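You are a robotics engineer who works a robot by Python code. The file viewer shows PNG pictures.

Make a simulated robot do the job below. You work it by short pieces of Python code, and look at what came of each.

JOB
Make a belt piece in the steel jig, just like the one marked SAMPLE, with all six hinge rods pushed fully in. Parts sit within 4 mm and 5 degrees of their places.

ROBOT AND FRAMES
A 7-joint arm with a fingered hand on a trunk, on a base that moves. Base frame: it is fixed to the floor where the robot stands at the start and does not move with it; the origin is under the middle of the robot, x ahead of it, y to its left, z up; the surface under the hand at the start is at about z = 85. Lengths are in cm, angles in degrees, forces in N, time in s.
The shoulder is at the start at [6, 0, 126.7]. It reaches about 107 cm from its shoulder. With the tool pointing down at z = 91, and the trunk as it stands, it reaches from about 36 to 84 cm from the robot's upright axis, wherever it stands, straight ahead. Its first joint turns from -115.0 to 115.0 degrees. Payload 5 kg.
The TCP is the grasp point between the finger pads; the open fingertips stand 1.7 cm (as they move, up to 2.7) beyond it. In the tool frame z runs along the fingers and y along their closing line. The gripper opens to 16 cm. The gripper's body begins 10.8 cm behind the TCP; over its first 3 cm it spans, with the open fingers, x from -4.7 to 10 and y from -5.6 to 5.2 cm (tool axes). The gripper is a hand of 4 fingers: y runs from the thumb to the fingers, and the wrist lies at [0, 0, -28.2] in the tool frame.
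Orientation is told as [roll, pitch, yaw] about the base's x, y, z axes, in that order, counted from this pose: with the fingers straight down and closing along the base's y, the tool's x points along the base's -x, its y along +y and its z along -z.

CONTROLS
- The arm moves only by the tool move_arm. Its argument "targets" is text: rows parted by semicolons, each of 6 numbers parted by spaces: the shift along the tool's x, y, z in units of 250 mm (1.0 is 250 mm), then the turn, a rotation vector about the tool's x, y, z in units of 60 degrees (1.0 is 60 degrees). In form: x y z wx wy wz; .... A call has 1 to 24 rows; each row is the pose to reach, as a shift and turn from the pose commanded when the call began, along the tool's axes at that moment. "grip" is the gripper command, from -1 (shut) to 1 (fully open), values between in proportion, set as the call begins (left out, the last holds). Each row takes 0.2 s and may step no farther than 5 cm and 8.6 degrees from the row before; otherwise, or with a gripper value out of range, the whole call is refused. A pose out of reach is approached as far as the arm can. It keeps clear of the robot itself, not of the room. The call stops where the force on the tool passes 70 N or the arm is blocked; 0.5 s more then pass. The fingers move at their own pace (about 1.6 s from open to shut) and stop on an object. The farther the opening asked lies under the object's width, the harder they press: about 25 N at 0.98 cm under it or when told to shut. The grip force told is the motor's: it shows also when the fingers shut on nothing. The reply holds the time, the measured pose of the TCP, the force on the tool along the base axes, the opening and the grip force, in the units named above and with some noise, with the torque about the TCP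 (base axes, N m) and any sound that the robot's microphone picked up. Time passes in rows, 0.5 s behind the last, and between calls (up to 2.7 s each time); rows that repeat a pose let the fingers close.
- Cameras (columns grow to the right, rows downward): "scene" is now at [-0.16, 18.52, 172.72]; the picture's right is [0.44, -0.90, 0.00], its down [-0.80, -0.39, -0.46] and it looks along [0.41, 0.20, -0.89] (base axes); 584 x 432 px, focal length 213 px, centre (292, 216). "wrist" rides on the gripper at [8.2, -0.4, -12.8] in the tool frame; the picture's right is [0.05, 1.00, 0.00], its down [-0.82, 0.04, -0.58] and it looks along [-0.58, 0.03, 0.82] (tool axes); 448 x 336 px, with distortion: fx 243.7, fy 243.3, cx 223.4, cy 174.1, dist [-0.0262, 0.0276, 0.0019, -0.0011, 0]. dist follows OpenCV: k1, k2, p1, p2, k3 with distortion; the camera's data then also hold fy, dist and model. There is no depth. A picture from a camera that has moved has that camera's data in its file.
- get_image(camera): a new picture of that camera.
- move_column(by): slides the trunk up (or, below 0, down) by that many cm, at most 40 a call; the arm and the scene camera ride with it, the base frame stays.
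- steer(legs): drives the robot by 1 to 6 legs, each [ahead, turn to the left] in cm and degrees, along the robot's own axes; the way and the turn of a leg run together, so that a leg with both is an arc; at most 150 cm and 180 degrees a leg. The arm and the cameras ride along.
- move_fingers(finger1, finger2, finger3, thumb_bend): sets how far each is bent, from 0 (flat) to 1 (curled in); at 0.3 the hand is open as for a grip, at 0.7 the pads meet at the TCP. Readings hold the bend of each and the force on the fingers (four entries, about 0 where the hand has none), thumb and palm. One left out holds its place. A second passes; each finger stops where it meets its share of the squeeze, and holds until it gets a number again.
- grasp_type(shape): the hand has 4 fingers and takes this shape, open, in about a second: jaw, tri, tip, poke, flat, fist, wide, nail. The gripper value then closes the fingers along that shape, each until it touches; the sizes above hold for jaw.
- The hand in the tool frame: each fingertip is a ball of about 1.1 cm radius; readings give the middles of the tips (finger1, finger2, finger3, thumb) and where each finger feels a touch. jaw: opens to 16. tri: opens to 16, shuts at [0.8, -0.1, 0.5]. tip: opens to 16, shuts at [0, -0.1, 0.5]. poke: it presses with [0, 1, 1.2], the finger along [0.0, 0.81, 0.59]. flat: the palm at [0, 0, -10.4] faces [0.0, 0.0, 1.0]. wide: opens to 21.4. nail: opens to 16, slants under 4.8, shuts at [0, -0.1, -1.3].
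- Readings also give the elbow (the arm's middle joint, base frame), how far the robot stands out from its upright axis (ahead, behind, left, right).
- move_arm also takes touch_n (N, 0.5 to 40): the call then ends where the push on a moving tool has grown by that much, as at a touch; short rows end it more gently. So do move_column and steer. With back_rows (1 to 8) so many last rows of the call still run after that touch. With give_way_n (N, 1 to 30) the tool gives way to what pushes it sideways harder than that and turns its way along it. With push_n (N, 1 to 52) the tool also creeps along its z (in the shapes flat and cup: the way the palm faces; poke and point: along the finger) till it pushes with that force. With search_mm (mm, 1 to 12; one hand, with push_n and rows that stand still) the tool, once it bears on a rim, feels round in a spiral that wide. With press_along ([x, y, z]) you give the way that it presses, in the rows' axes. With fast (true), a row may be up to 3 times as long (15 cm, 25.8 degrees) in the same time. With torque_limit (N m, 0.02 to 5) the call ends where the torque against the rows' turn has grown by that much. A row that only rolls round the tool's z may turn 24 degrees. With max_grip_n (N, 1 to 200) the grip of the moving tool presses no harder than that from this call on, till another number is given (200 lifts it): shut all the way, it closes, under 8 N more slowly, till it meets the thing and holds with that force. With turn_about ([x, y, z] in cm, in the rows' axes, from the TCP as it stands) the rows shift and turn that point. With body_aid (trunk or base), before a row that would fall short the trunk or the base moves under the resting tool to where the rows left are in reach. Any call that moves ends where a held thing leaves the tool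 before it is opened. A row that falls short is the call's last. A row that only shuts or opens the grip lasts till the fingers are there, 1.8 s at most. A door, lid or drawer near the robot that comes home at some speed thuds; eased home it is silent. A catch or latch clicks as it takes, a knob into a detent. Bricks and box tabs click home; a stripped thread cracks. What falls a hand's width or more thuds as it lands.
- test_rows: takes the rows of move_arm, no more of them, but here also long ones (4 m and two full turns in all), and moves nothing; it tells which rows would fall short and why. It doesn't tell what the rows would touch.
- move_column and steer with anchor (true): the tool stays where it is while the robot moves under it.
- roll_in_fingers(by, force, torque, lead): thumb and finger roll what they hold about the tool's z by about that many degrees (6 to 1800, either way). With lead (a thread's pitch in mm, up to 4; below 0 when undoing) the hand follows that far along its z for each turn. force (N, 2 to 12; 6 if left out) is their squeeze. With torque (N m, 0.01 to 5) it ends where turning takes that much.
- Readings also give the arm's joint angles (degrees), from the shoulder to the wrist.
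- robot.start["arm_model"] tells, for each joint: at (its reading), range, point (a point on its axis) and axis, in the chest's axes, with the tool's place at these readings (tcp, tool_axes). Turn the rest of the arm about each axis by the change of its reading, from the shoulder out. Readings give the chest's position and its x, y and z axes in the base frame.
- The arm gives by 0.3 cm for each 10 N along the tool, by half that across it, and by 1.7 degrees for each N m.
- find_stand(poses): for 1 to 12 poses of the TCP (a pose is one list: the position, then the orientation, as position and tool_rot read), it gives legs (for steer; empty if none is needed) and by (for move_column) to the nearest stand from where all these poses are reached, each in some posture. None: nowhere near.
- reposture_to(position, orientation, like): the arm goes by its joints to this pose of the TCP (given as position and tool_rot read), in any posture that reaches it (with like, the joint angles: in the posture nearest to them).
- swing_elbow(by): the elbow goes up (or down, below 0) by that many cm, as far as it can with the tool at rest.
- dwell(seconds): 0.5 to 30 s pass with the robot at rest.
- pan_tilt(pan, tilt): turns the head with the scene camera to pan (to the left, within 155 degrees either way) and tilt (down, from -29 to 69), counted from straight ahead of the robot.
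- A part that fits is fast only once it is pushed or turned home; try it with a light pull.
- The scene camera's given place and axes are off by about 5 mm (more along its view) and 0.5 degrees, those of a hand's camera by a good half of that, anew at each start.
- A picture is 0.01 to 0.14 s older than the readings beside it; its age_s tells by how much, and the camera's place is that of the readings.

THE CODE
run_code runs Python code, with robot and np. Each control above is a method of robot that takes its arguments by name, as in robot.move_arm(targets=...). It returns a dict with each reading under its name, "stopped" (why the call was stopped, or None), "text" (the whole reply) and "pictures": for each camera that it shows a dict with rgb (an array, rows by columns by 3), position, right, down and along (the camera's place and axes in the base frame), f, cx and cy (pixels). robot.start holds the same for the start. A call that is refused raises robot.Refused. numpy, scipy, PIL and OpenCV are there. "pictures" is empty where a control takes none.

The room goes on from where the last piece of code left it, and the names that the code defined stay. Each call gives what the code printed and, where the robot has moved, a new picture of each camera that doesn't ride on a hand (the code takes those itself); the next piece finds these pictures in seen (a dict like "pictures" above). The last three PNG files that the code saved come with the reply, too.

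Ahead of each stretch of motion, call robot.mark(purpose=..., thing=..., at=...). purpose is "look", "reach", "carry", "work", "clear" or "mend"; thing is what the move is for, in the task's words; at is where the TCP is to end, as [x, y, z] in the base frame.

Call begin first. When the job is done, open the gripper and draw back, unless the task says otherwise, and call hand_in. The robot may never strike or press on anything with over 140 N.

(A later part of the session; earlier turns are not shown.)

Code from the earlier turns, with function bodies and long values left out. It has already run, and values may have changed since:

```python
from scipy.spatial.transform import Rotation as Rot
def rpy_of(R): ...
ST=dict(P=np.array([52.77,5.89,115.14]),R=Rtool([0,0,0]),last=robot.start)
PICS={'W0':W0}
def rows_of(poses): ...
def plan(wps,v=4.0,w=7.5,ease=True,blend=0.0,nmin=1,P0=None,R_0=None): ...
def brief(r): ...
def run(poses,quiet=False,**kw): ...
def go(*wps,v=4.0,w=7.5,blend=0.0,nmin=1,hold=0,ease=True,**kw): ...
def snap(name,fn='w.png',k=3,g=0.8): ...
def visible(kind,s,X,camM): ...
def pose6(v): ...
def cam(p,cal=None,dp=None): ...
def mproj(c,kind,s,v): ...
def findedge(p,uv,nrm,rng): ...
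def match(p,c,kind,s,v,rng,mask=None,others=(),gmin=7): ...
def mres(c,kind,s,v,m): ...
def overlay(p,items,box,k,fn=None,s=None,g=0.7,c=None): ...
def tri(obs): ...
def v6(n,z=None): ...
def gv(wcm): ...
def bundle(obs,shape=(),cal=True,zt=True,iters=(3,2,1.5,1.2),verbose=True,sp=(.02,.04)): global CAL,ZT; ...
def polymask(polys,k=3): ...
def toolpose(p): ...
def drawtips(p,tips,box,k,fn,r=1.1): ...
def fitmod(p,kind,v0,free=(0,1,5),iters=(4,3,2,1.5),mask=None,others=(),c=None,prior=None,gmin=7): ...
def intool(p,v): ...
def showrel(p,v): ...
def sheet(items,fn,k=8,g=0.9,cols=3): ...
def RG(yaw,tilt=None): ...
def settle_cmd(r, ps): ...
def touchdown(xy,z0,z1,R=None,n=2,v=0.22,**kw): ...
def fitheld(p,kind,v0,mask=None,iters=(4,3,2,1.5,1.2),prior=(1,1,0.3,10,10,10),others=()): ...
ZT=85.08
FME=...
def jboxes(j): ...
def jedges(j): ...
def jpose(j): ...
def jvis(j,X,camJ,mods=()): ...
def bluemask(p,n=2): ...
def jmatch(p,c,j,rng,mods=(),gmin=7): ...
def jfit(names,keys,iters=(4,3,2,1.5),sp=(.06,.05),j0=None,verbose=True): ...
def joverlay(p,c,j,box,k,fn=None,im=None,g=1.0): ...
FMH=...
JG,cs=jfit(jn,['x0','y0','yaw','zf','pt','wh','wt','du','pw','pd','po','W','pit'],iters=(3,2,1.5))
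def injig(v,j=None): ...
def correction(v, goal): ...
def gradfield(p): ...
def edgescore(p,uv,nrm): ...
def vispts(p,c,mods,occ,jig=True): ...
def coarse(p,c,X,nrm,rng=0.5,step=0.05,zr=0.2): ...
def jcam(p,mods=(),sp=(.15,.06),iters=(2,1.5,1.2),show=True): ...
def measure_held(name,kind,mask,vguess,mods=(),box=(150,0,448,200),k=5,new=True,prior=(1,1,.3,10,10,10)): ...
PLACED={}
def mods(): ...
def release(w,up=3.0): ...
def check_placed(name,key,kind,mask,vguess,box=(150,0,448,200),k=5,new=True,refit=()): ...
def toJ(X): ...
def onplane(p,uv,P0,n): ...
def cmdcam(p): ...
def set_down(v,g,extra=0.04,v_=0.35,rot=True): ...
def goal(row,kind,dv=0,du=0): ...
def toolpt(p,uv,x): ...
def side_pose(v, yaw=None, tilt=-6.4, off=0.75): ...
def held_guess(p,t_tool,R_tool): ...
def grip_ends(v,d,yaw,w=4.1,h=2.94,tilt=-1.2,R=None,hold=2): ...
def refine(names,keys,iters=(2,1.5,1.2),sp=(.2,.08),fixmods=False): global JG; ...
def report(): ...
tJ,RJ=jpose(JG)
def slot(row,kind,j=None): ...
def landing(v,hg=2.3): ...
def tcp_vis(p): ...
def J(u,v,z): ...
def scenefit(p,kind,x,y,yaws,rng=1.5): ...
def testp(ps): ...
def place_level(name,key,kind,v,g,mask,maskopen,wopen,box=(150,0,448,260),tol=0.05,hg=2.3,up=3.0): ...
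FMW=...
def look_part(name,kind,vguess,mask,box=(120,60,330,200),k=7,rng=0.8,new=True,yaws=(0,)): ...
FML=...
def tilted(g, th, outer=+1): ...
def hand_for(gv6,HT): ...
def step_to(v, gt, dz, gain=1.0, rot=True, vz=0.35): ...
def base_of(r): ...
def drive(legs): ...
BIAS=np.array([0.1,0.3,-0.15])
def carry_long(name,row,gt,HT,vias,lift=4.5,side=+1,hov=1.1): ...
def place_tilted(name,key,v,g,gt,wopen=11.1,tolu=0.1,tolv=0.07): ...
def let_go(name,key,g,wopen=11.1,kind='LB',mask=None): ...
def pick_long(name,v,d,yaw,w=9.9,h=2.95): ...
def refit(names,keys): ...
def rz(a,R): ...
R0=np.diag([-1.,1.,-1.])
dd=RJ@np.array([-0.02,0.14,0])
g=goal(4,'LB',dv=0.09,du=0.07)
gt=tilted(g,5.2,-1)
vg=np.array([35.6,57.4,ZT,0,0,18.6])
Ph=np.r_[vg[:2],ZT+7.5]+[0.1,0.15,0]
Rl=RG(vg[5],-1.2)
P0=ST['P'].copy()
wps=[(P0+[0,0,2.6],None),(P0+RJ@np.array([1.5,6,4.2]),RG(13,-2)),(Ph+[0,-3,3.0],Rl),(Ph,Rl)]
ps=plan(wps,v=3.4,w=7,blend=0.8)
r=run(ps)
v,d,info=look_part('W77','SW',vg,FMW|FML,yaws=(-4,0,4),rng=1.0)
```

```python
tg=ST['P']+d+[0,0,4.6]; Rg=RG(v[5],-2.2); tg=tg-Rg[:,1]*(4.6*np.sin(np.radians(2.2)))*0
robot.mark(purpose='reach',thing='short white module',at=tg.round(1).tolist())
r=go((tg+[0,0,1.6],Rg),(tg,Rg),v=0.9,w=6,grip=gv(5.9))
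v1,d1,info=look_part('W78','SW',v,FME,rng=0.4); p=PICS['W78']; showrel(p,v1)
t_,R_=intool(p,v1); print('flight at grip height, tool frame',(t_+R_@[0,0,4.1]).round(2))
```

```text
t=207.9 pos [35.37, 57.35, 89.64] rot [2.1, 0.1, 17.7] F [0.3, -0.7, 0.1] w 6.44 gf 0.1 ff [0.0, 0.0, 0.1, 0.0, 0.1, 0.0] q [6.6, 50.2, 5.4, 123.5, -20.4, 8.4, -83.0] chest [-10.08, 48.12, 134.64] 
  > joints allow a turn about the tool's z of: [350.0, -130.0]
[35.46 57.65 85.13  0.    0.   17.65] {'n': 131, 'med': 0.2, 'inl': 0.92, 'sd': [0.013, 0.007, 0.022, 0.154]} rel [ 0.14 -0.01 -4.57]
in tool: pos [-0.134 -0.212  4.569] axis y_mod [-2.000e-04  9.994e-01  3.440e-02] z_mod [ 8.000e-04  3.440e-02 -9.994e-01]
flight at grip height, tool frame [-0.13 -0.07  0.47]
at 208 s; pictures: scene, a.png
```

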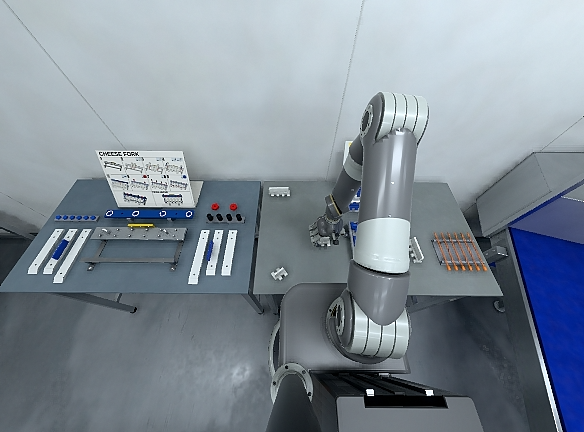

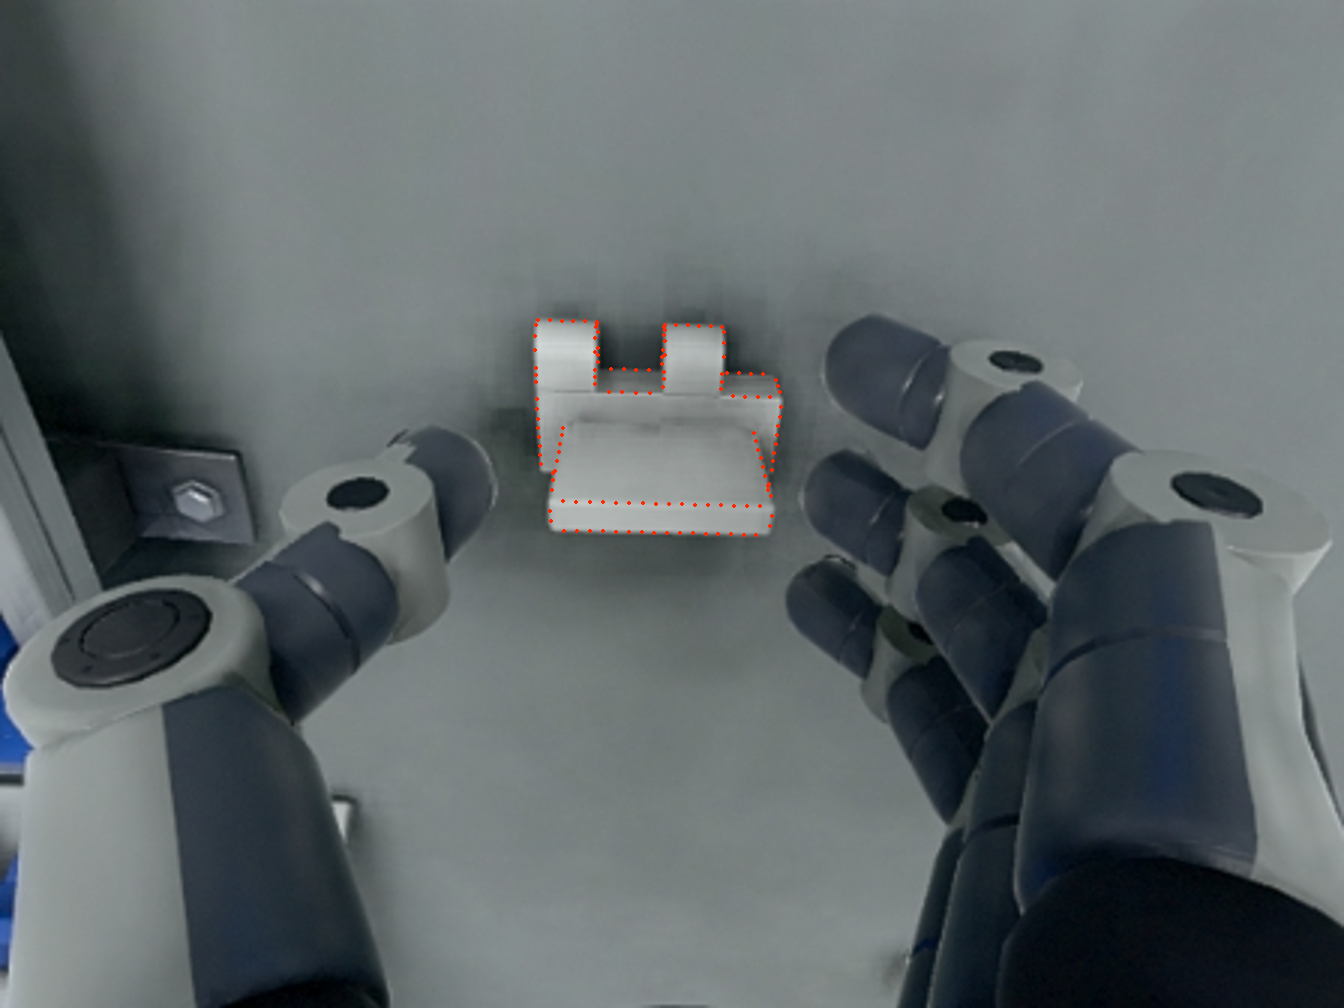

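```python
P1=ST['P']+ST['R']@np.array([-0.08,0,0])
r=run([(P1,ST['R'])]*2,grip=gv(4.0),max_grip_n=12)
p=snap('W79',None); p['mask']=FMH
X,nrm=vispts(p,cam(p),[('SW',v1)],[],jig=False); dd,sc=coarse(p,cam(p),X,nrm,rng=0.4,zr=0.1); v0=v1.copy(); v0[:3]+=dd
vh,info=fitmod(p,'SW',v0,free=range(6),prior=(1,1,.3,10,10,10)); print(vh.round(2),info); showrel(p,vh)
overlay(p,[('SW',vh)],(120,60,330,230),5,'b.png')
HT=intool(p,vh); ff=r['finger forces']; ok=(ff[1]>1.5 and ff[4]>1.5 and info['inl']>0.7 and abs(vh[3])<3 and abs(vh[4])<4)
g=goal(6,'SW',dv=0.0,du=0.11); gt=g.copy(); gt[5]+=1.5
if ok:
    hov=1.9
    Ph,Rh=hand_for(gt,HT); Ph=Ph+BIAS; P0=ST['P'].copy(); print(toJ(Ph),rpy_of(Rh))
    wps=[(P0+[0,0,5.5],None),(P0+[0.8,-3,9.3],None),(Ph+RJ@np.array([0,3,4.8]),Rh),(Ph+[0,0,3.6],Rh),(Ph+[0,0,hov],Rh)]
    ps=plan(wps,v=2.6,w=7,blend=0.8); print(len(ps)); testp(ps[:24])
    robot.mark(purpose='carry',thing='short white module to row 6 of the jig',at=Ph.round(1).tolist())
    r=run(ps)
    v=measure_held('W80','SW',FMH,gt+[0,0,hov,0,0,0],list(PLACED.values()),box=(0,0,448,336),k=3); PICS['W80']['keys']=list(PLACED)
    print('error',(injig(v)-injig(gt)).round(2)); showrel(PICS['W80'],v); refit(['W80'],[(3,'L'),(5,'L'),(7,'L'),(4,'S'),(4,'L')])
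```

```text
t=209.4 pos [35.4, 57.5, 89.7] rot [2.1, 0.1, 17.7] F [-0.3, 0.0, 0.7] w 4.1 gf 5.0 ff [0.1, 4.3, 0.1, 0.0, 4.4, 0.1] q [6.6, 50.3, 5.5, 123.3, -20.4, 8.4, -83.0] chest [-10.09, 48.11, 134.64] 
  > touch: [-, [0.02, 2.7, 0.7], -, [0.01, -2.0, 0.5]]
  > joints allow a turn about the tool's z of: [350.0, -130.0]
[35.37 57.81 85.32 -1.92 -0.75 17.93] {'n': 105, 'med': 0.1, 'inl': 0.96, 'sd': [0.015, 0.013, 0.04, 0.276, 0.245, 0.235]}
in tool: pos [-0.047  0.037  4.379] axis y_mod [0.0036 0.9976 0.0687] z_mod [ 0.0135  0.0686 -0.9976]
[-3.51222869 15.66637003  4.21672161] [ 3.93412567  0.77155115 12.97626885]
12
every row is in reach
t=212.3 pos [40.64, 41.66, 96.27] rot [3.7, 1.0, 13.0] F [0.0, -0.7, -1.6] w 4.15 gf 3.6 ff [0.0, 3.2, 0.0, 0.0, 3.1, 0.0] q [34.7, 44.3, 13.1, 116.7, -22.9, 26.8, -108.0] chest [-10.07, 48.11, 134.62] 
  > touch: [-, [-0.03, 2.58, 0.66], -, [0.01, -2.16, 0.49]]
  > joints allow a turn about the tool's z of: [360.0, -90.0]
  cam shift (base) [-0.03 -0.11 -0.04] coarse [-0.05 -0.1  -0.  ] 0.59 sd [0.015 0.016 0.01 ] n [50, 120, 103, 0, 0, 0, 2, 87, 214, 87, 105]
[40.27 41.83 91.84  1.53  0.18 13.19] {'n': 101, 'med': 0.22, 'inl': 0.86, 'sd': [0.016, 0.018, 0.042, 0.509, 0.274, 0.331]} 
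  jig: [-3.77 15.84  1.79  1.53  0.18  1.51]
error [-0.08  0.11  1.79  1.53  0.18  0.01]
in tool: pos [ 0.037 -0.141  4.439] axis y_mod [0.0046 0.9993 0.037 ] z_mod [ 0.0116  0.037  -0.9992]
(3, 'L') [([0.03, 0.19, -0.8], 5)]
(5, 'L') [([0.1, -0.1, -0.52], 211)]
(7, 'L') [([0.1, 0.07, 0.21], 100)]
(4, 'S') [([0.06, 0.05, 0.42], 95)]
(4, 'L') [([0.08, 0.03, -0.05], 113)]
at 212 s; pictures: scene, b.png, a.png
```

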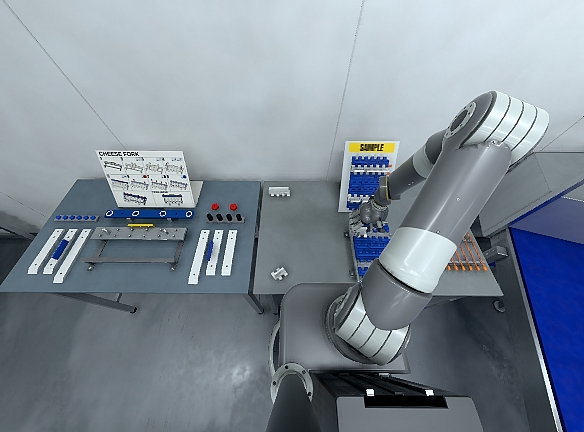

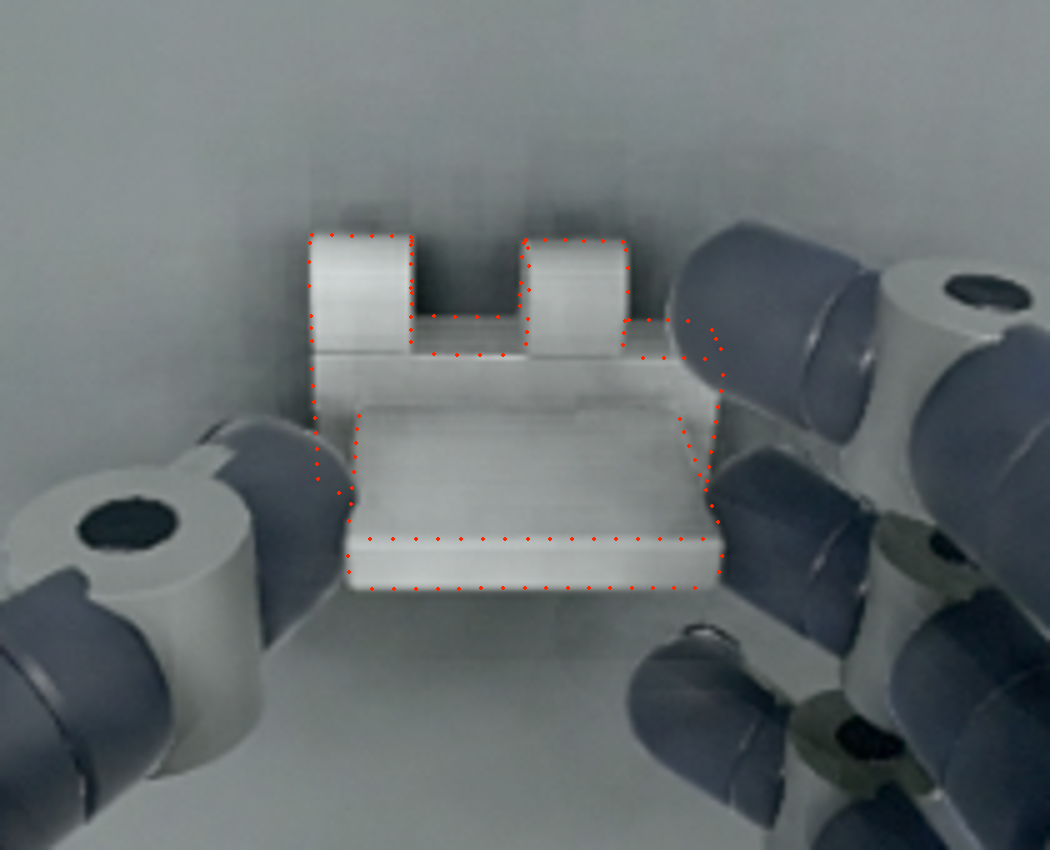

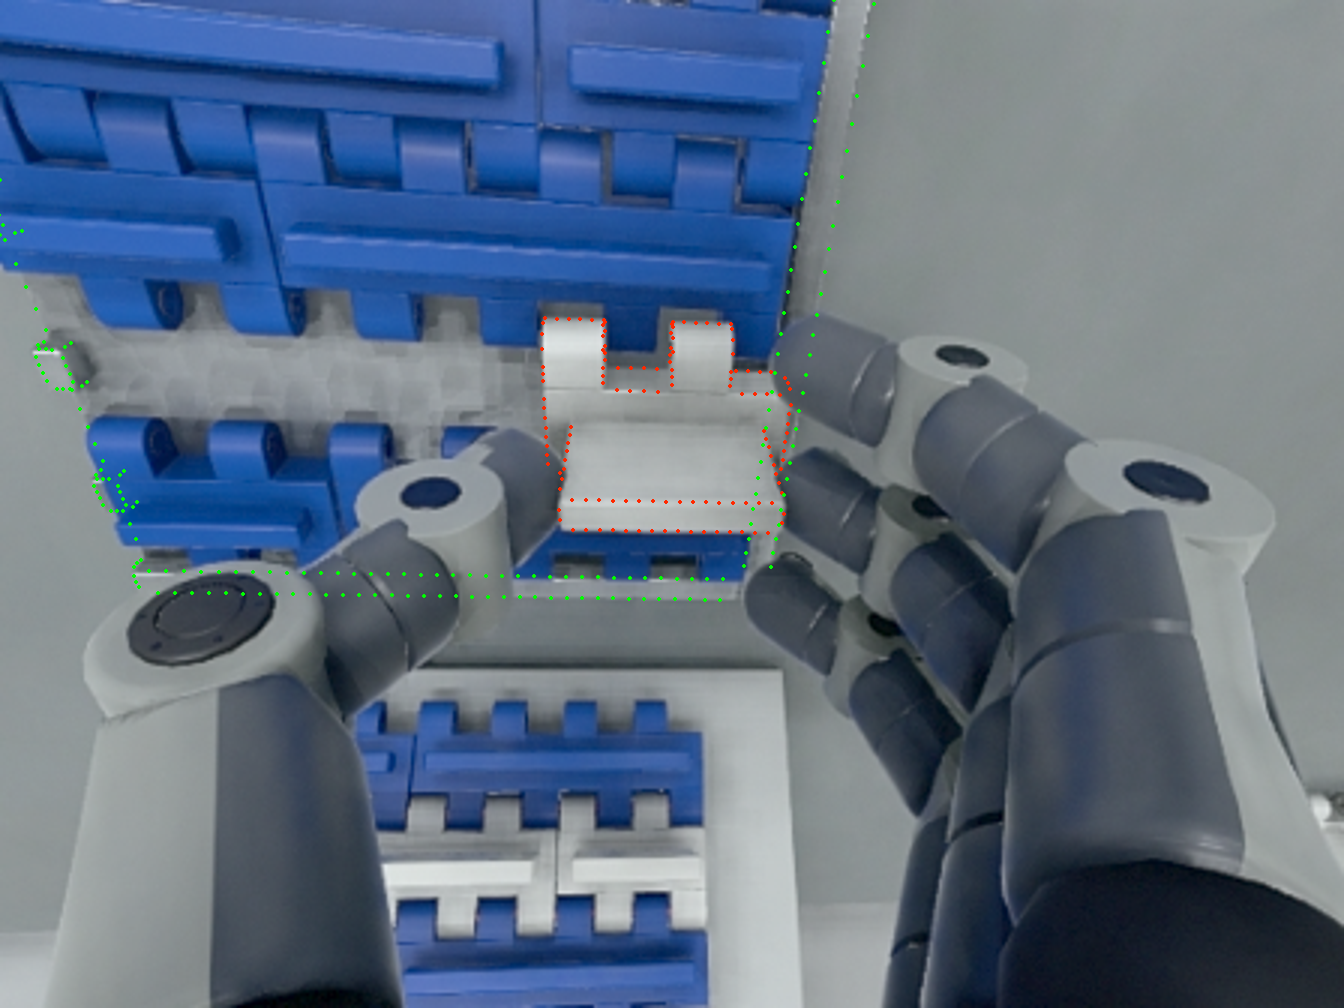

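```python
e=injig(v)-injig(gt); e[1]+=0.015
P1=ST['P']-RJ@np.array([e[0],e[1],0])*0.7
r=run([(P1-[0,0,z],ST['R']) for z in (0.08,0.3,0.6,0.85)])
v=measure_held('W81','SW',FMH,gt+[0,0,0.95,0,0,0],list(PLACED.values()),box=(130,60,330,220),k=6); PICS['W81']['keys']=list(PLACED)
print('error',(injig(v)-injig(gt)).round(2)); showrel(PICS['W81'],v); refit(['W81'],[(5,'L'),(7,'L')])
```

```text
t=213.4 pos [40.71, 41.62, 95.53] rot [3.6, 1.0, 12.9] F [-1.1, -0.3, 0.7] w 4.15 gf 3.6 ff [0.0, 3.1, 0.0, 0.0, 3.2, 0.0] q [34.4, 45.3, 12.8, 116.2, -23.1, 26.1, -107.6] chest [-10.08, 48.1, 134.62] 
  > touch: [-, [-0.05, 2.59, 0.49], -, [0.0, -2.21, 0.53]]
  > joints allow a turn about the tool's z of: [360.0, -90.0]
  cam shift (base) [ 0.04 -0.11 -0.11] coarse [ 0.  -0.1 -0.1] 0.59 sd [0.015 0.016 0.01 ] n [46, 101, 103, 0, 0, 0, 1, 81, 223, 84, 102]
[40.32 41.79 91.05  1.29  1.35 13.35] {'n': 101, 'med': 0.11, 'inl': 0.9, 'sd': [0.015, 0.016, 0.039, 0.46, 0.269, 0.289]} 
  jig: [-3.73 15.79  1.    1.29  1.35  1.67]
error [-0.04  0.06  1.    1.29  1.35  0.17]
in tool: pos [ 0.022 -0.167  4.562] axis y_mod [0.0062 0.9991 0.0409] z_mod [-0.0097  0.041  -0.9991]
(5, 'L') [([0.1, -0.08, -0.4], 228)]
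(7, 'L') [([0.11, 0.07, 0.13], 86)]
at 213 s; pictures: scene, a.png
```

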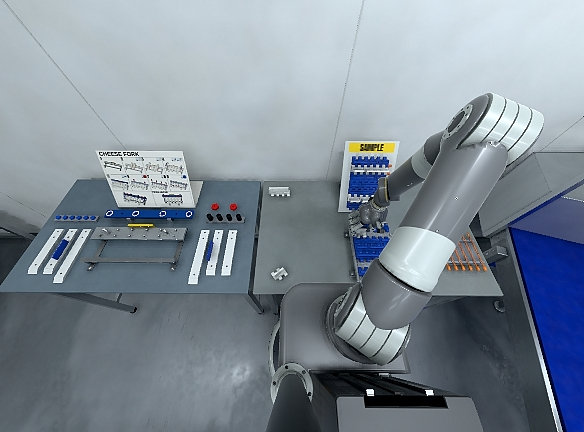

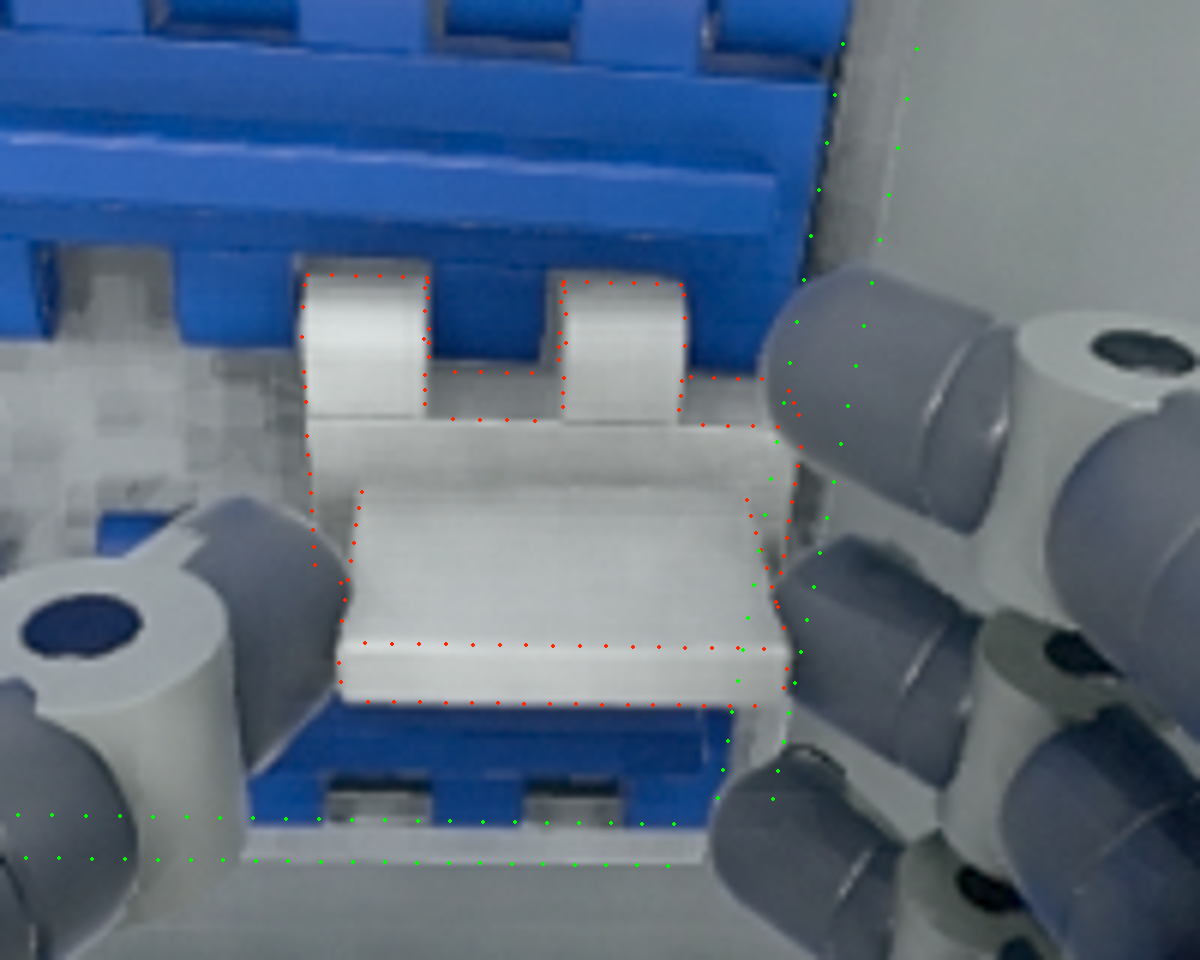

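```python
P0=ST['P'].copy(); Rs=ST['R'].copy()
ps=[(P0+RJ@np.array([0.02,-0.02,-0.08]),rz(-0.9,Rs)),(P0+RJ@np.array([0.04,-0.03,-0.3]),rz(-1.5,Rs)),(P0+RJ@np.array([0.04,-0.03,-0.65]),rz(-1.6,Rs)),(P0+RJ@np.array([0.04,-0.03,-0.92]),rz(-1.6,Rs))]
r=run(ps)
v=measure_held('W82','SW',FMH,g+[0,0,0.05,0,0,0],list(PLACED.values()),box=(130,60,330,220),k=6); PICS['W82']['keys']=list(PLACED)
e=injig(v)-injig(slot(6,'SW')); print('error',e.round(2)); showrel(PICS['W82'],v); refit(['W82'],[(5,'L'),(7,'L')])
if e[2]<0.2 and abs(e[4])<3:
    robot.mark(purpose='clear',thing='short white module in row 6',at=(ST['P']+[0,0,3]).round(1).tolist())
    r=robot.move_fingers(finger1=0.55,finger2=0.55,finger3=0.55); ST['last']=r; brief(r)
    v=measure_held('W83','SW',FMH,g,list(PLACED.values()),box=(130,60,330,220),k=6); print((injig(v)-injig(slot(6,'SW'))).round(2)); refit(['W83'],[(5,'L'),(7,'L')])
```

```text
t=214.4 pos [40.63, 41.51, 94.57] rot [3.7, 1.0, 11.5] F [-0.9, -0.6, 0.3] w 4.15 gf 4.2 ff [0.0, 3.1, 0.0, 0.0, 3.4, 0.0] q [34.0, 46.5, 12.1, 115.8, -22.6, 25.0, -106.2] chest [-10.08, 48.11, 134.62] 
  > touch: [-, [0.0, 2.61, 0.65], -, [0.06, -2.19, 0.52]]
  > joints allow a turn about the tool's z of: [360.0, -90.0]
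  cam shift (base) [-0.09 -0.12  0.04] coarse [-0.1 -0.1  0.1] 0.59 sd [0.014 0.015 0.009] n [38, 80, 94, 0, 0, 0, 0, 73, 206, 87, 98]
[40.45 41.68 90.18  0.9  -0.74 11.6 ] {'n': 84, 'med': 0.2, 'inl': 0.92, 'sd': [0.023, 0.016, 0.043, 0.391, 0.36, 0.321]} 
  jig: [-3.63 15.66  0.13  0.9  -0.74 -0.08]
error [ 0.17 -0.07  0.13  0.9  -0.74 -0.08]
in tool: pos [ 4.000e-03 -1.630e-01  4.355e+00] axis y_mod [0.0016 0.9988 0.0494] z_mod [ 0.0286  0.0493 -0.9984]
(5, 'L') [([0.1, -0.07, -0.12], 212)]
(7, 'L') [([0.11, 0.04, -0.05], 75)]
t=215.3 pos [40.62, 41.5, 94.6] rot [3.7, 1.0, 11.5] F [0.5, -1.0, -0.5] w 6.39 gf 0.1 ff [0.0, 0.1, 0.0, 0.0, 0.0, 0.1] q [34.0, 46.5, 12.1, 115.9, -22.6, 25.0, -106.2] chest [-10.08, 48.11, 134.62] 
  > mean force: [0.12, -0.21, -0.15]
  cam shift (base) [-0.08 -0.13  0.04] coarse [-0.1  -0.15  0.1 ] 0.59 sd [0.014 0.015 0.01 ] n [41, 78, 97, 0, 0, 0, 1, 75, 215, 88, 98]
[40.47 41.8  90.08  0.1  -1.08 11.63] {'n': 84, 'med': 0.2, 'inl': 0.96, 'sd': [0.024, 0.015, 0.043, 0.271, 0.357, 0.295]} 
  jig: [-3.59 15.77  0.03  0.1  -1.08 -0.05]
[ 0.21  0.04  0.03  0.1  -1.08 -0.05]
(5, 'L') [([0.1, -0.07, -0.06], 219)]
(7, 'L') [([0.11, 0.03, -0.15], 78)]
at 215 s; pictures: scene, a.png
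```

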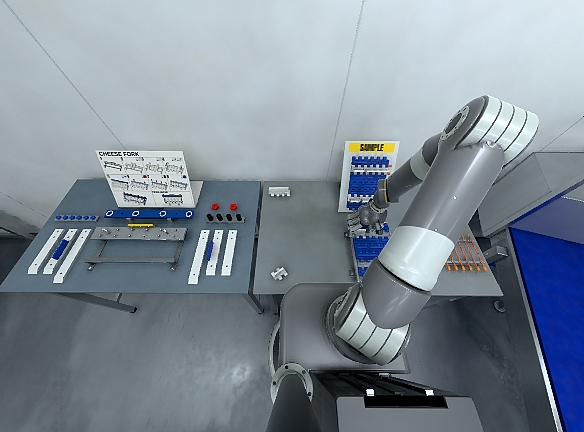

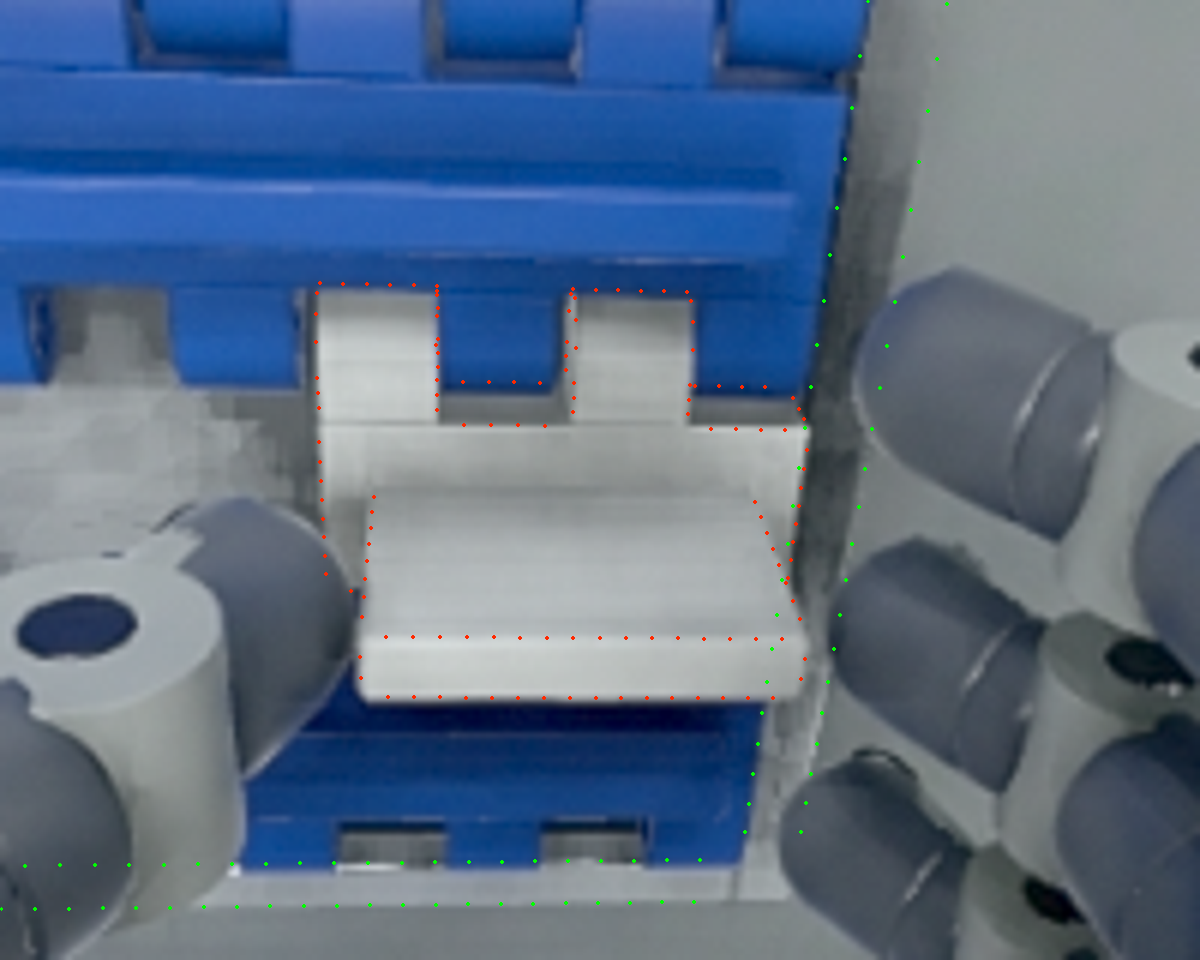

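```python
def settle(name,key,kind,v):
    p=PICS[name]; oth=[kv for kk,kv in PLACED.items() if kk!=key]
    w,info=fitmod(p,kind,np.r_[v[:2],JG['zf'],0,0,v[5]],free=(0,1,5),c=p['c'],iters=(2,1.5,1.2),others=oth,prior=(.3,.3,3))
    PLACED[key]=(kind,w); print(key,(injig(w)-injig(slot(key[0],kind))).round(2),info)
def upd(name,keys):
    p=PICS[name]
    for k in keys:
        w,info=fitmod(p,PLACED[k][0],PLACED[k][1],free=(0,1,5),c=p['c'],iters=(2,1.5,1.2),others=[kv for kk,kv in PLACED.items() if kk!=k],prior=(.3,.3,3)); PLACED[k]=(PLACED[k][0],w)
settle('W83',(6,'S'),'SW',v); upd('W83',[(5,'L'),(7,'L')])
vg=np.array([15.35,75.2,ZT,0,0,45.0]); Ph=np.r_[vg[:2],ZT+7.4]+[0.1,0.1,0]; Rl=RG(vg[5],-2.2); P0=ST['P'].copy()
wps=[(P0+[0,0,3.6],None),(P0+RJ@np.array([-2,5,4.6]),RG(16,-3)),(Ph+[2,-3,2.2],Rl),(Ph,Rl)]
ps=[(P0+[0,0,0.2],ST['R'])]+plan(wps,v=3.6,w=7,blend=0.7); print(len(ps)); testp(ps)
robot.mark(purpose='reach',thing='short white module',at=(Ph-[0,0,2.8]).round(1).tolist())
r=run(ps,grip=gv(5.9))
v,d,info=look_part('W84','SW',vg,FME,yaws=(-4,0,4),rng=1.0)
```

```text
(6, 'S') [ 0.15  0.03  0.    0.    0.   -0.25] {'n': 82, 'med': 0.2, 'inl': 0.96, 'sd': [0.007, 0.006, 0.22]}
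16
every row is in reach
t=219.0 pos [15.32, 75.13, 92.64] rot [2.0, 0.4, 45.0] F [-0.1, -0.5, -0.1] w 5.91 gf 0.1 ff [0.0, 0.0, 0.0, 0.1, 0.0, 0.1] q [-36.7, 43.0, 2.6, 138.0, -14.8, -1.0, -69.4] chest [-10.1, 48.15, 134.62] 
  > joints allow a turn about the tool's z of: [340.0, -220.0]
[14.91 74.99 85.18  0.    0.   49.92] {'n': 127, 'med': 0.2, 'inl': 0.92, 'sd': [0.01, 0.011, 0.03, 0.163]} rel [-0.27 -0.17 -7.59]
at 219 s; pictures: scene, a.png
```

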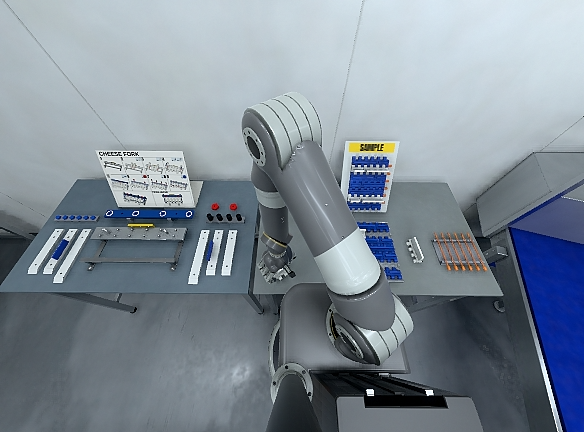

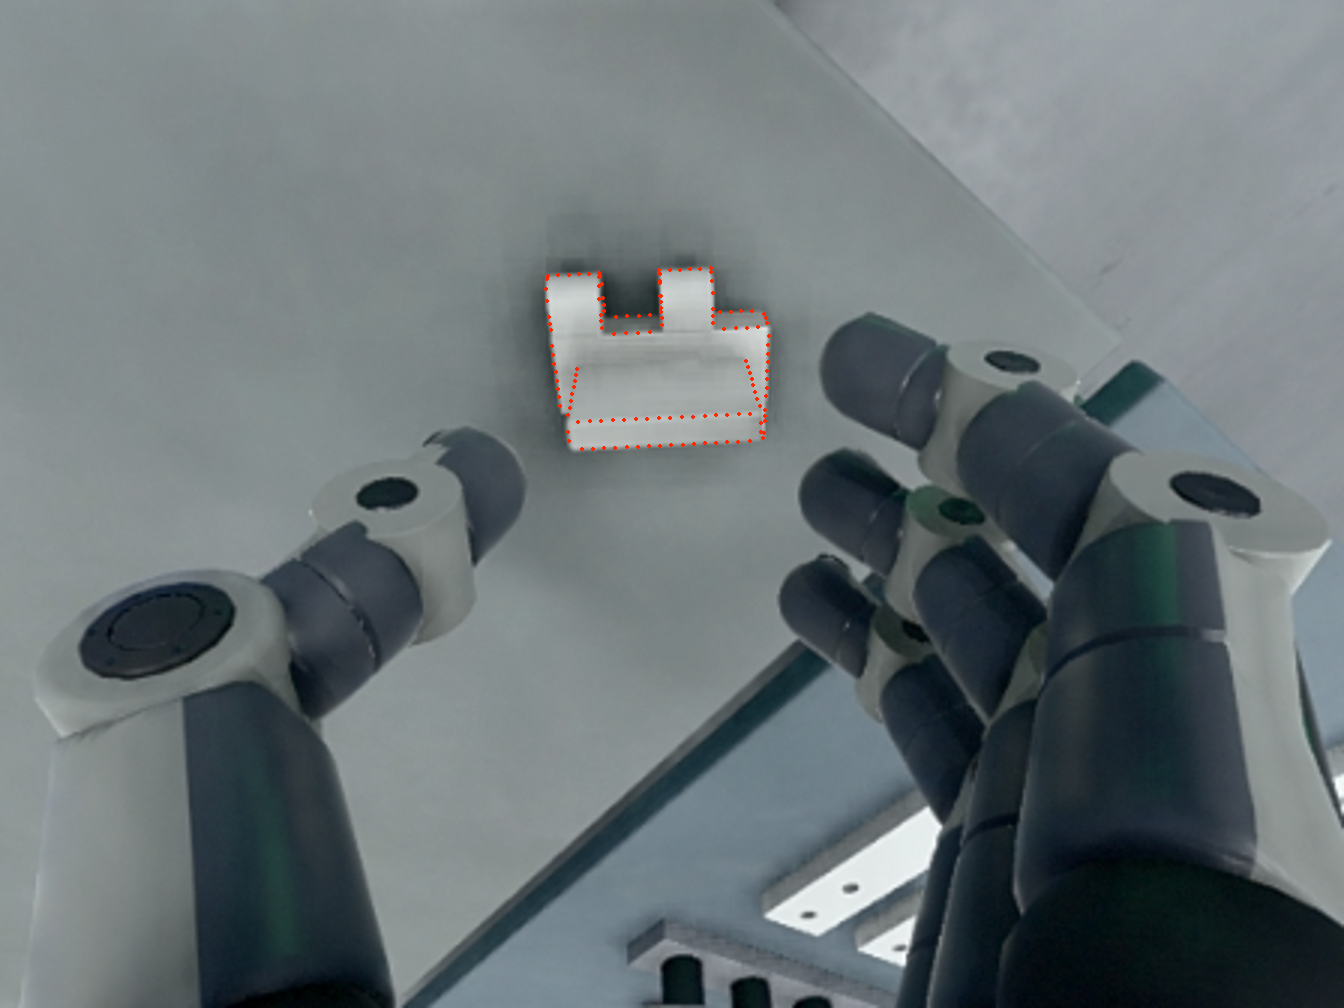

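```python
tg=ST['P']+d+[0,0,4.6]; Rg=RG(v[5],-2.2)
robot.mark(purpose='reach',thing='short white module',at=tg.round(1).tolist())
r=go((tg+[0,0,1.8],Rg),(tg,Rg),v=0.9,w=4)
v1,d1,info=look_part('W85','SW',v,FME,rng=0.4); p=PICS['W85']; showrel(p,v1)
t_,R_=intool(p,v1); off=t_+R_@[0,0,4.1]; print('flight at grip height, tool frame',off.round(2))
```

```text
t=220.3 pos [15.08, 75.05, 89.68] rot [2.1, 0.5, 49.7] F [-1.6, 0.3, 0.2] w 5.91 gf 0.2 ff [0.0, 0.0, 0.0, 0.0, 0.1, 0.1] q [-38.5, 48.3, 1.0, 136.2, -16.0, -5.0, -70.4] chest [-10.09, 48.13, 134.62] 
  > joints allow a turn about the tool's z of: [340.0, -210.0]
[15.03 74.97 85.09  0.    0.   49.81] {'n': 128, 'med': 0.2, 'inl': 0.86, 'sd': [0.008, 0.01, 0.021, 0.155]} rel [-0.01 -0.   -4.63]
in tool: pos [-0.024 -0.159  4.624] axis y_mod [0.0032 0.9994 0.0357] z_mod [ 0.0077  0.0357 -0.9993]
flight at grip height, tool frame [ 0.01 -0.01  0.53]
at 220 s; pictures: scene, a.png
```

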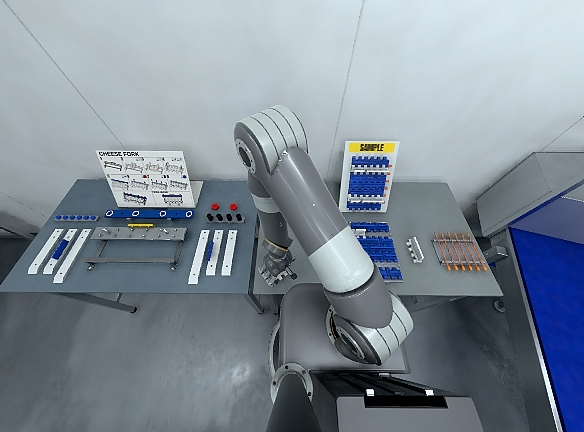

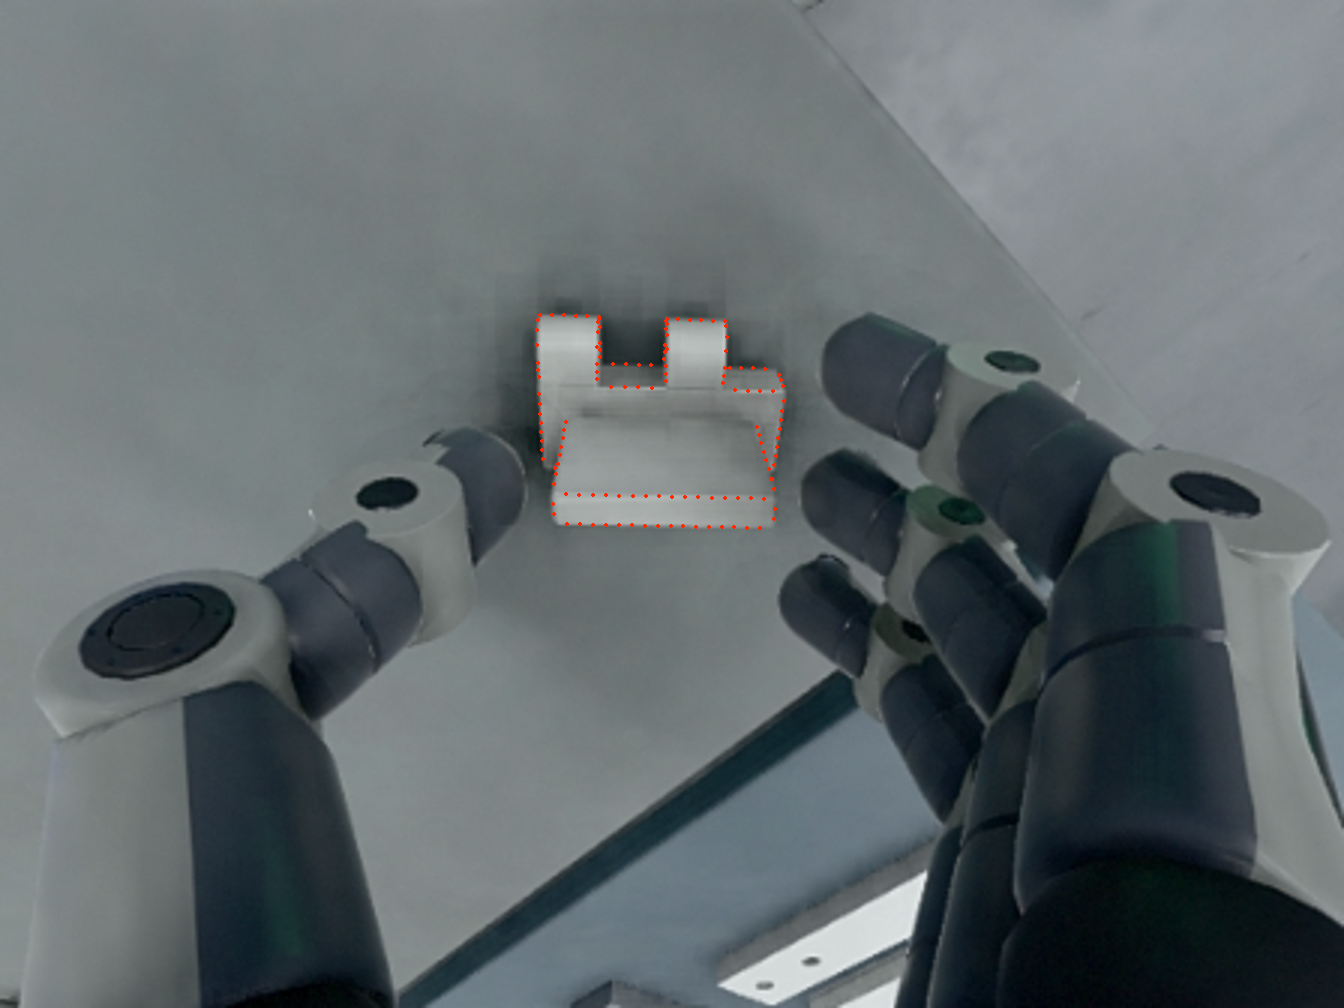

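```python
r=run([(ST['P'],ST['R'])]*2,grip=gv(4.0),max_grip_n=12)
p=snap('W86',None); p['mask']=FMH
X,nrm=vispts(p,cam(p),[('SW',v1)],[],jig=False); dd,sc=coarse(p,cam(p),X,nrm,rng=0.4,zr=0.1); v0=v1.copy(); v0[:3]+=dd
vh,info=fitmod(p,'SW',v0,free=range(6),prior=(1,1,.3,10,10,10)); print(vh.round(2),info); showrel(p,vh)
ff=r['finger forces']; ok=(ff[1]>1.5 and ff[4]>1.5 and info['inl']>0.7 and abs(vh[3])<3 and abs(vh[4])<4)
HT=(np.array([0.03,-0.15,4.5]),Rot.from_euler('x',2.4,degrees=True).as_matrix()@R0); print(HT[1][:,1])
g=goal(2,'SW',dv=0.05,du=0.15); gt=g.copy()
if ok:
    hov=1.9
    Ph,Rh=hand_for(gt,HT); Ph=Ph+BIAS-[0,0.1,0]; P0=ST['P'].copy(); print(toJ(Ph),rpy_of(Rh))
    wps=[(P0+[0.3,0,3.5],None),((24,68,96),RG(38,-2.3)),((29,56,98.8),RG(22,-2.4)),(Ph+RJ@np.array([0.8,4,4.8]),Rh),(Ph+[0,0,3.6],Rh),(Ph+[0,0,hov],Rh)]
    ps=plan(wps,v=2.8,w=7,blend=0.8); print(len(ps)); tx=robot.test_rows(targets=rows_of(ps[:24]))['text']; print(tx.split('\n')[0])
    if tx.startswith('every'):
        robot.mark(purpose='carry',thing='short white module to row 2 of the jig',at=Ph.round(1).tolist())
        r=run(ps)
        v=measure_held('W87','SW',FMH,gt+[0,0,hov,0,0,0],list(PLACED.values()),box=(0,0,448,336),k=3); PICS['W87']['keys']=list(PLACED)
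        print('error',(injig(v)-injig(gt)).round(2)); showrel(PICS['W87'],v); refit(['W87'],[(1,'L'),(3,'L'),(1,'S'),(3,'S')])
```

```text
t=222.0 pos [15.12, 75.09, 89.84] rot [2.0, 0.3, 49.8] F [-0.1, 0.8, 0.4] w 4.01 gf 4.3 ff [0.0, 4.5, 0.1, 0.0, 4.5, 0.0] q [-38.4, 48.2, 1.1, 136.2, -16.0, -5.0, -70.4] chest [-10.09, 48.13, 134.62] 
  > mean force: [-0.12, 0.02, 0.18]
  > touch: [-, [-0.03, 2.56, 0.7], -, [-0.01, -2.14, 0.41]]
  > joints allow a turn about the tool's z of: [340.0, -210.0]
[14.91 75.07 85.19 -1.63 -0.5  50.05] {'n': 108, 'med': 0.12, 'inl': 0.88, 'sd': [0.012, 0.015, 0.038, 0.278, 0.243, 0.234]}
in tool: pos [-0.000e+00 -4.000e-03  4.579e+00] axis y_mod [0.007  0.9979 0.065 ] z_mod [ 0.0156  0.0649 -0.9978]
[0.         0.99912283 0.04187565]
[-18.68157425  15.91703639   4.35233408] [ 2.4         0.         11.68238117]
19
every row is in reach
t=226.3 pos [25.59, 38.81, 96.68] rot [2.1, 0.2, 12.0] F [0.0, 0.0, 0.0] w 4.12 gf 2.3 ff [0.1, 2.3, 0.1, 0.0, 2.4, 0.0] q [39.2, 35.7, 6.7, 140.7, -25.7, 6.5, -101.5] chest [-10.1, 48.1, 134.61] 
  > touch: [-, [0.02, 2.49, 0.73], -, [-0.04, -2.19, 0.46]]
  > joints allow a turn about the tool's z of: [360.0, -110.0]
  cam shift (base) [-0.01 -0.12  0.01] coarse [ 0.  -0.2 -0. ] 0.6 sd [0.015 0.014 0.008] n [122, 38, 6, 128, 138, 245, 90, 115, 140, 95, 39, 100]
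[25.43 38.8  92.05 -0.31 -1.35 12.18] {'n': 104, 'med': 0.2, 'inl': 0.91, 'sd': [0.017, 0.017, 0.043, 0.51, 0.246, 0.317]} 
  jig: [-18.92  15.88   2.    -0.31  -1.35   0.5 ]
error [-0.07  0.1   2.   -0.31 -1.35  0.5 ]
in tool: pos [ 0.012 -0.273  4.584] axis y_mod [0.0041 0.9991 0.0432] z_mod [ 0.0272  0.0431 -0.9987]
(1, 'L') [([0.19, 0.1, -0.01], 244)]
(3, 'L') [([0.11, 0.04, -0.29], 107)]
(1, 'S') [([0.16, 0.03, -0.23], 136)]
(3, 'S') [([0.04, -0.07, 0.97], 129)]
at 226 s; pictures: scene, a.png
```

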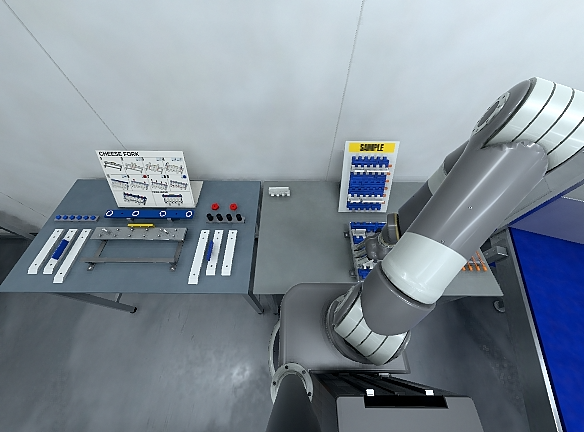

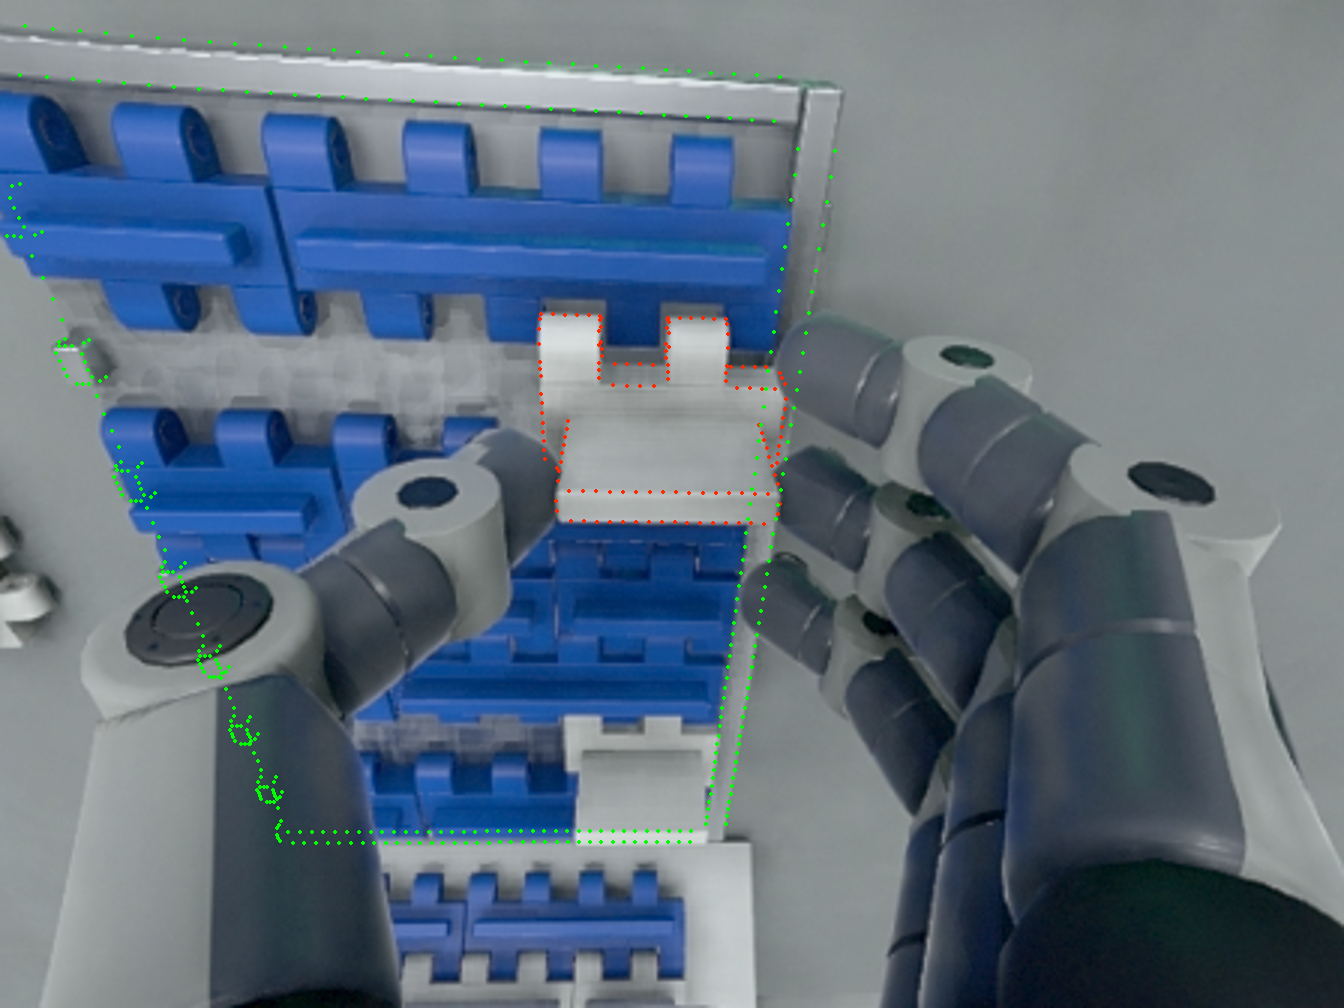

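```python
P1=ST['P']+RJ@np.array([0.05,-0.06,0]); Rn=rz(-0.6,ST['R'])
r=run([(P1-[0,0,z],Rn) for z in (0.1,0.4,0.75,1.0)])
v=measure_held('W88','SW',FMH,gt+[0,0,1.0,0,0,0],list(PLACED.values()),box=(130,60,330,220),k=6); PICS['W88']['keys']=list(PLACED)
e=injig(v)-injig(slot(2,'SW')); print('error',e.round(2)); showrel(PICS['W88'],v); refit(['W88'],[(1,'L'),(3,'L')])
```

```text
t=227.5 pos [25.6, 38.69, 95.58] rot [2.1, 0.3, 11.0] F [-0.7, -0.3, -0.5] w 4.12 gf 2.6 ff [0.1, 2.4, 0.0, 0.0, 2.3, 0.1] q [38.1, 37.6, 5.5, 140.0, -25.3, 4.9, -100.3] chest [-10.07, 48.11, 134.61] 
  > touch: [-, [0.03, 2.48, 0.71], -, [-0.01, -2.21, 0.49]]
  > joints allow a turn about the tool's z of: [360.0, -120.0]
  cam shift (base) [ 0.07 -0.06 -0.04] coarse [ 0.05 -0.1  -0.  ] 0.62 sd [0.014 0.013 0.007] n [108, 38, 11, 107, 131, 244, 68, 118, 157, 96, 41, 97]
[25.46 38.69 90.96 -0.85 -0.33 10.96] {'n': 107, 'med': 0.2, 'inl': 0.94, 'sd': [0.014, 0.013, 0.037, 0.397, 0.238, 0.252]} 
  jig: [-18.91  15.76   0.9   -0.85  -0.33  -0.72]
error [ 0.09  0.03  0.9  -0.85 -0.33 -0.72]
in tool: pos [-0.005 -0.243  4.661] axis y_mod [-0.0031  0.9987  0.0515] z_mod [ 0.0091  0.0516 -0.9986]
(1, 'L') [([0.19, 0.1, -0.02], 243)]
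(3, 'L') [([0.08, 0.05, -0.22], 87)]
at 227 s; pictures: scene, a.png
```

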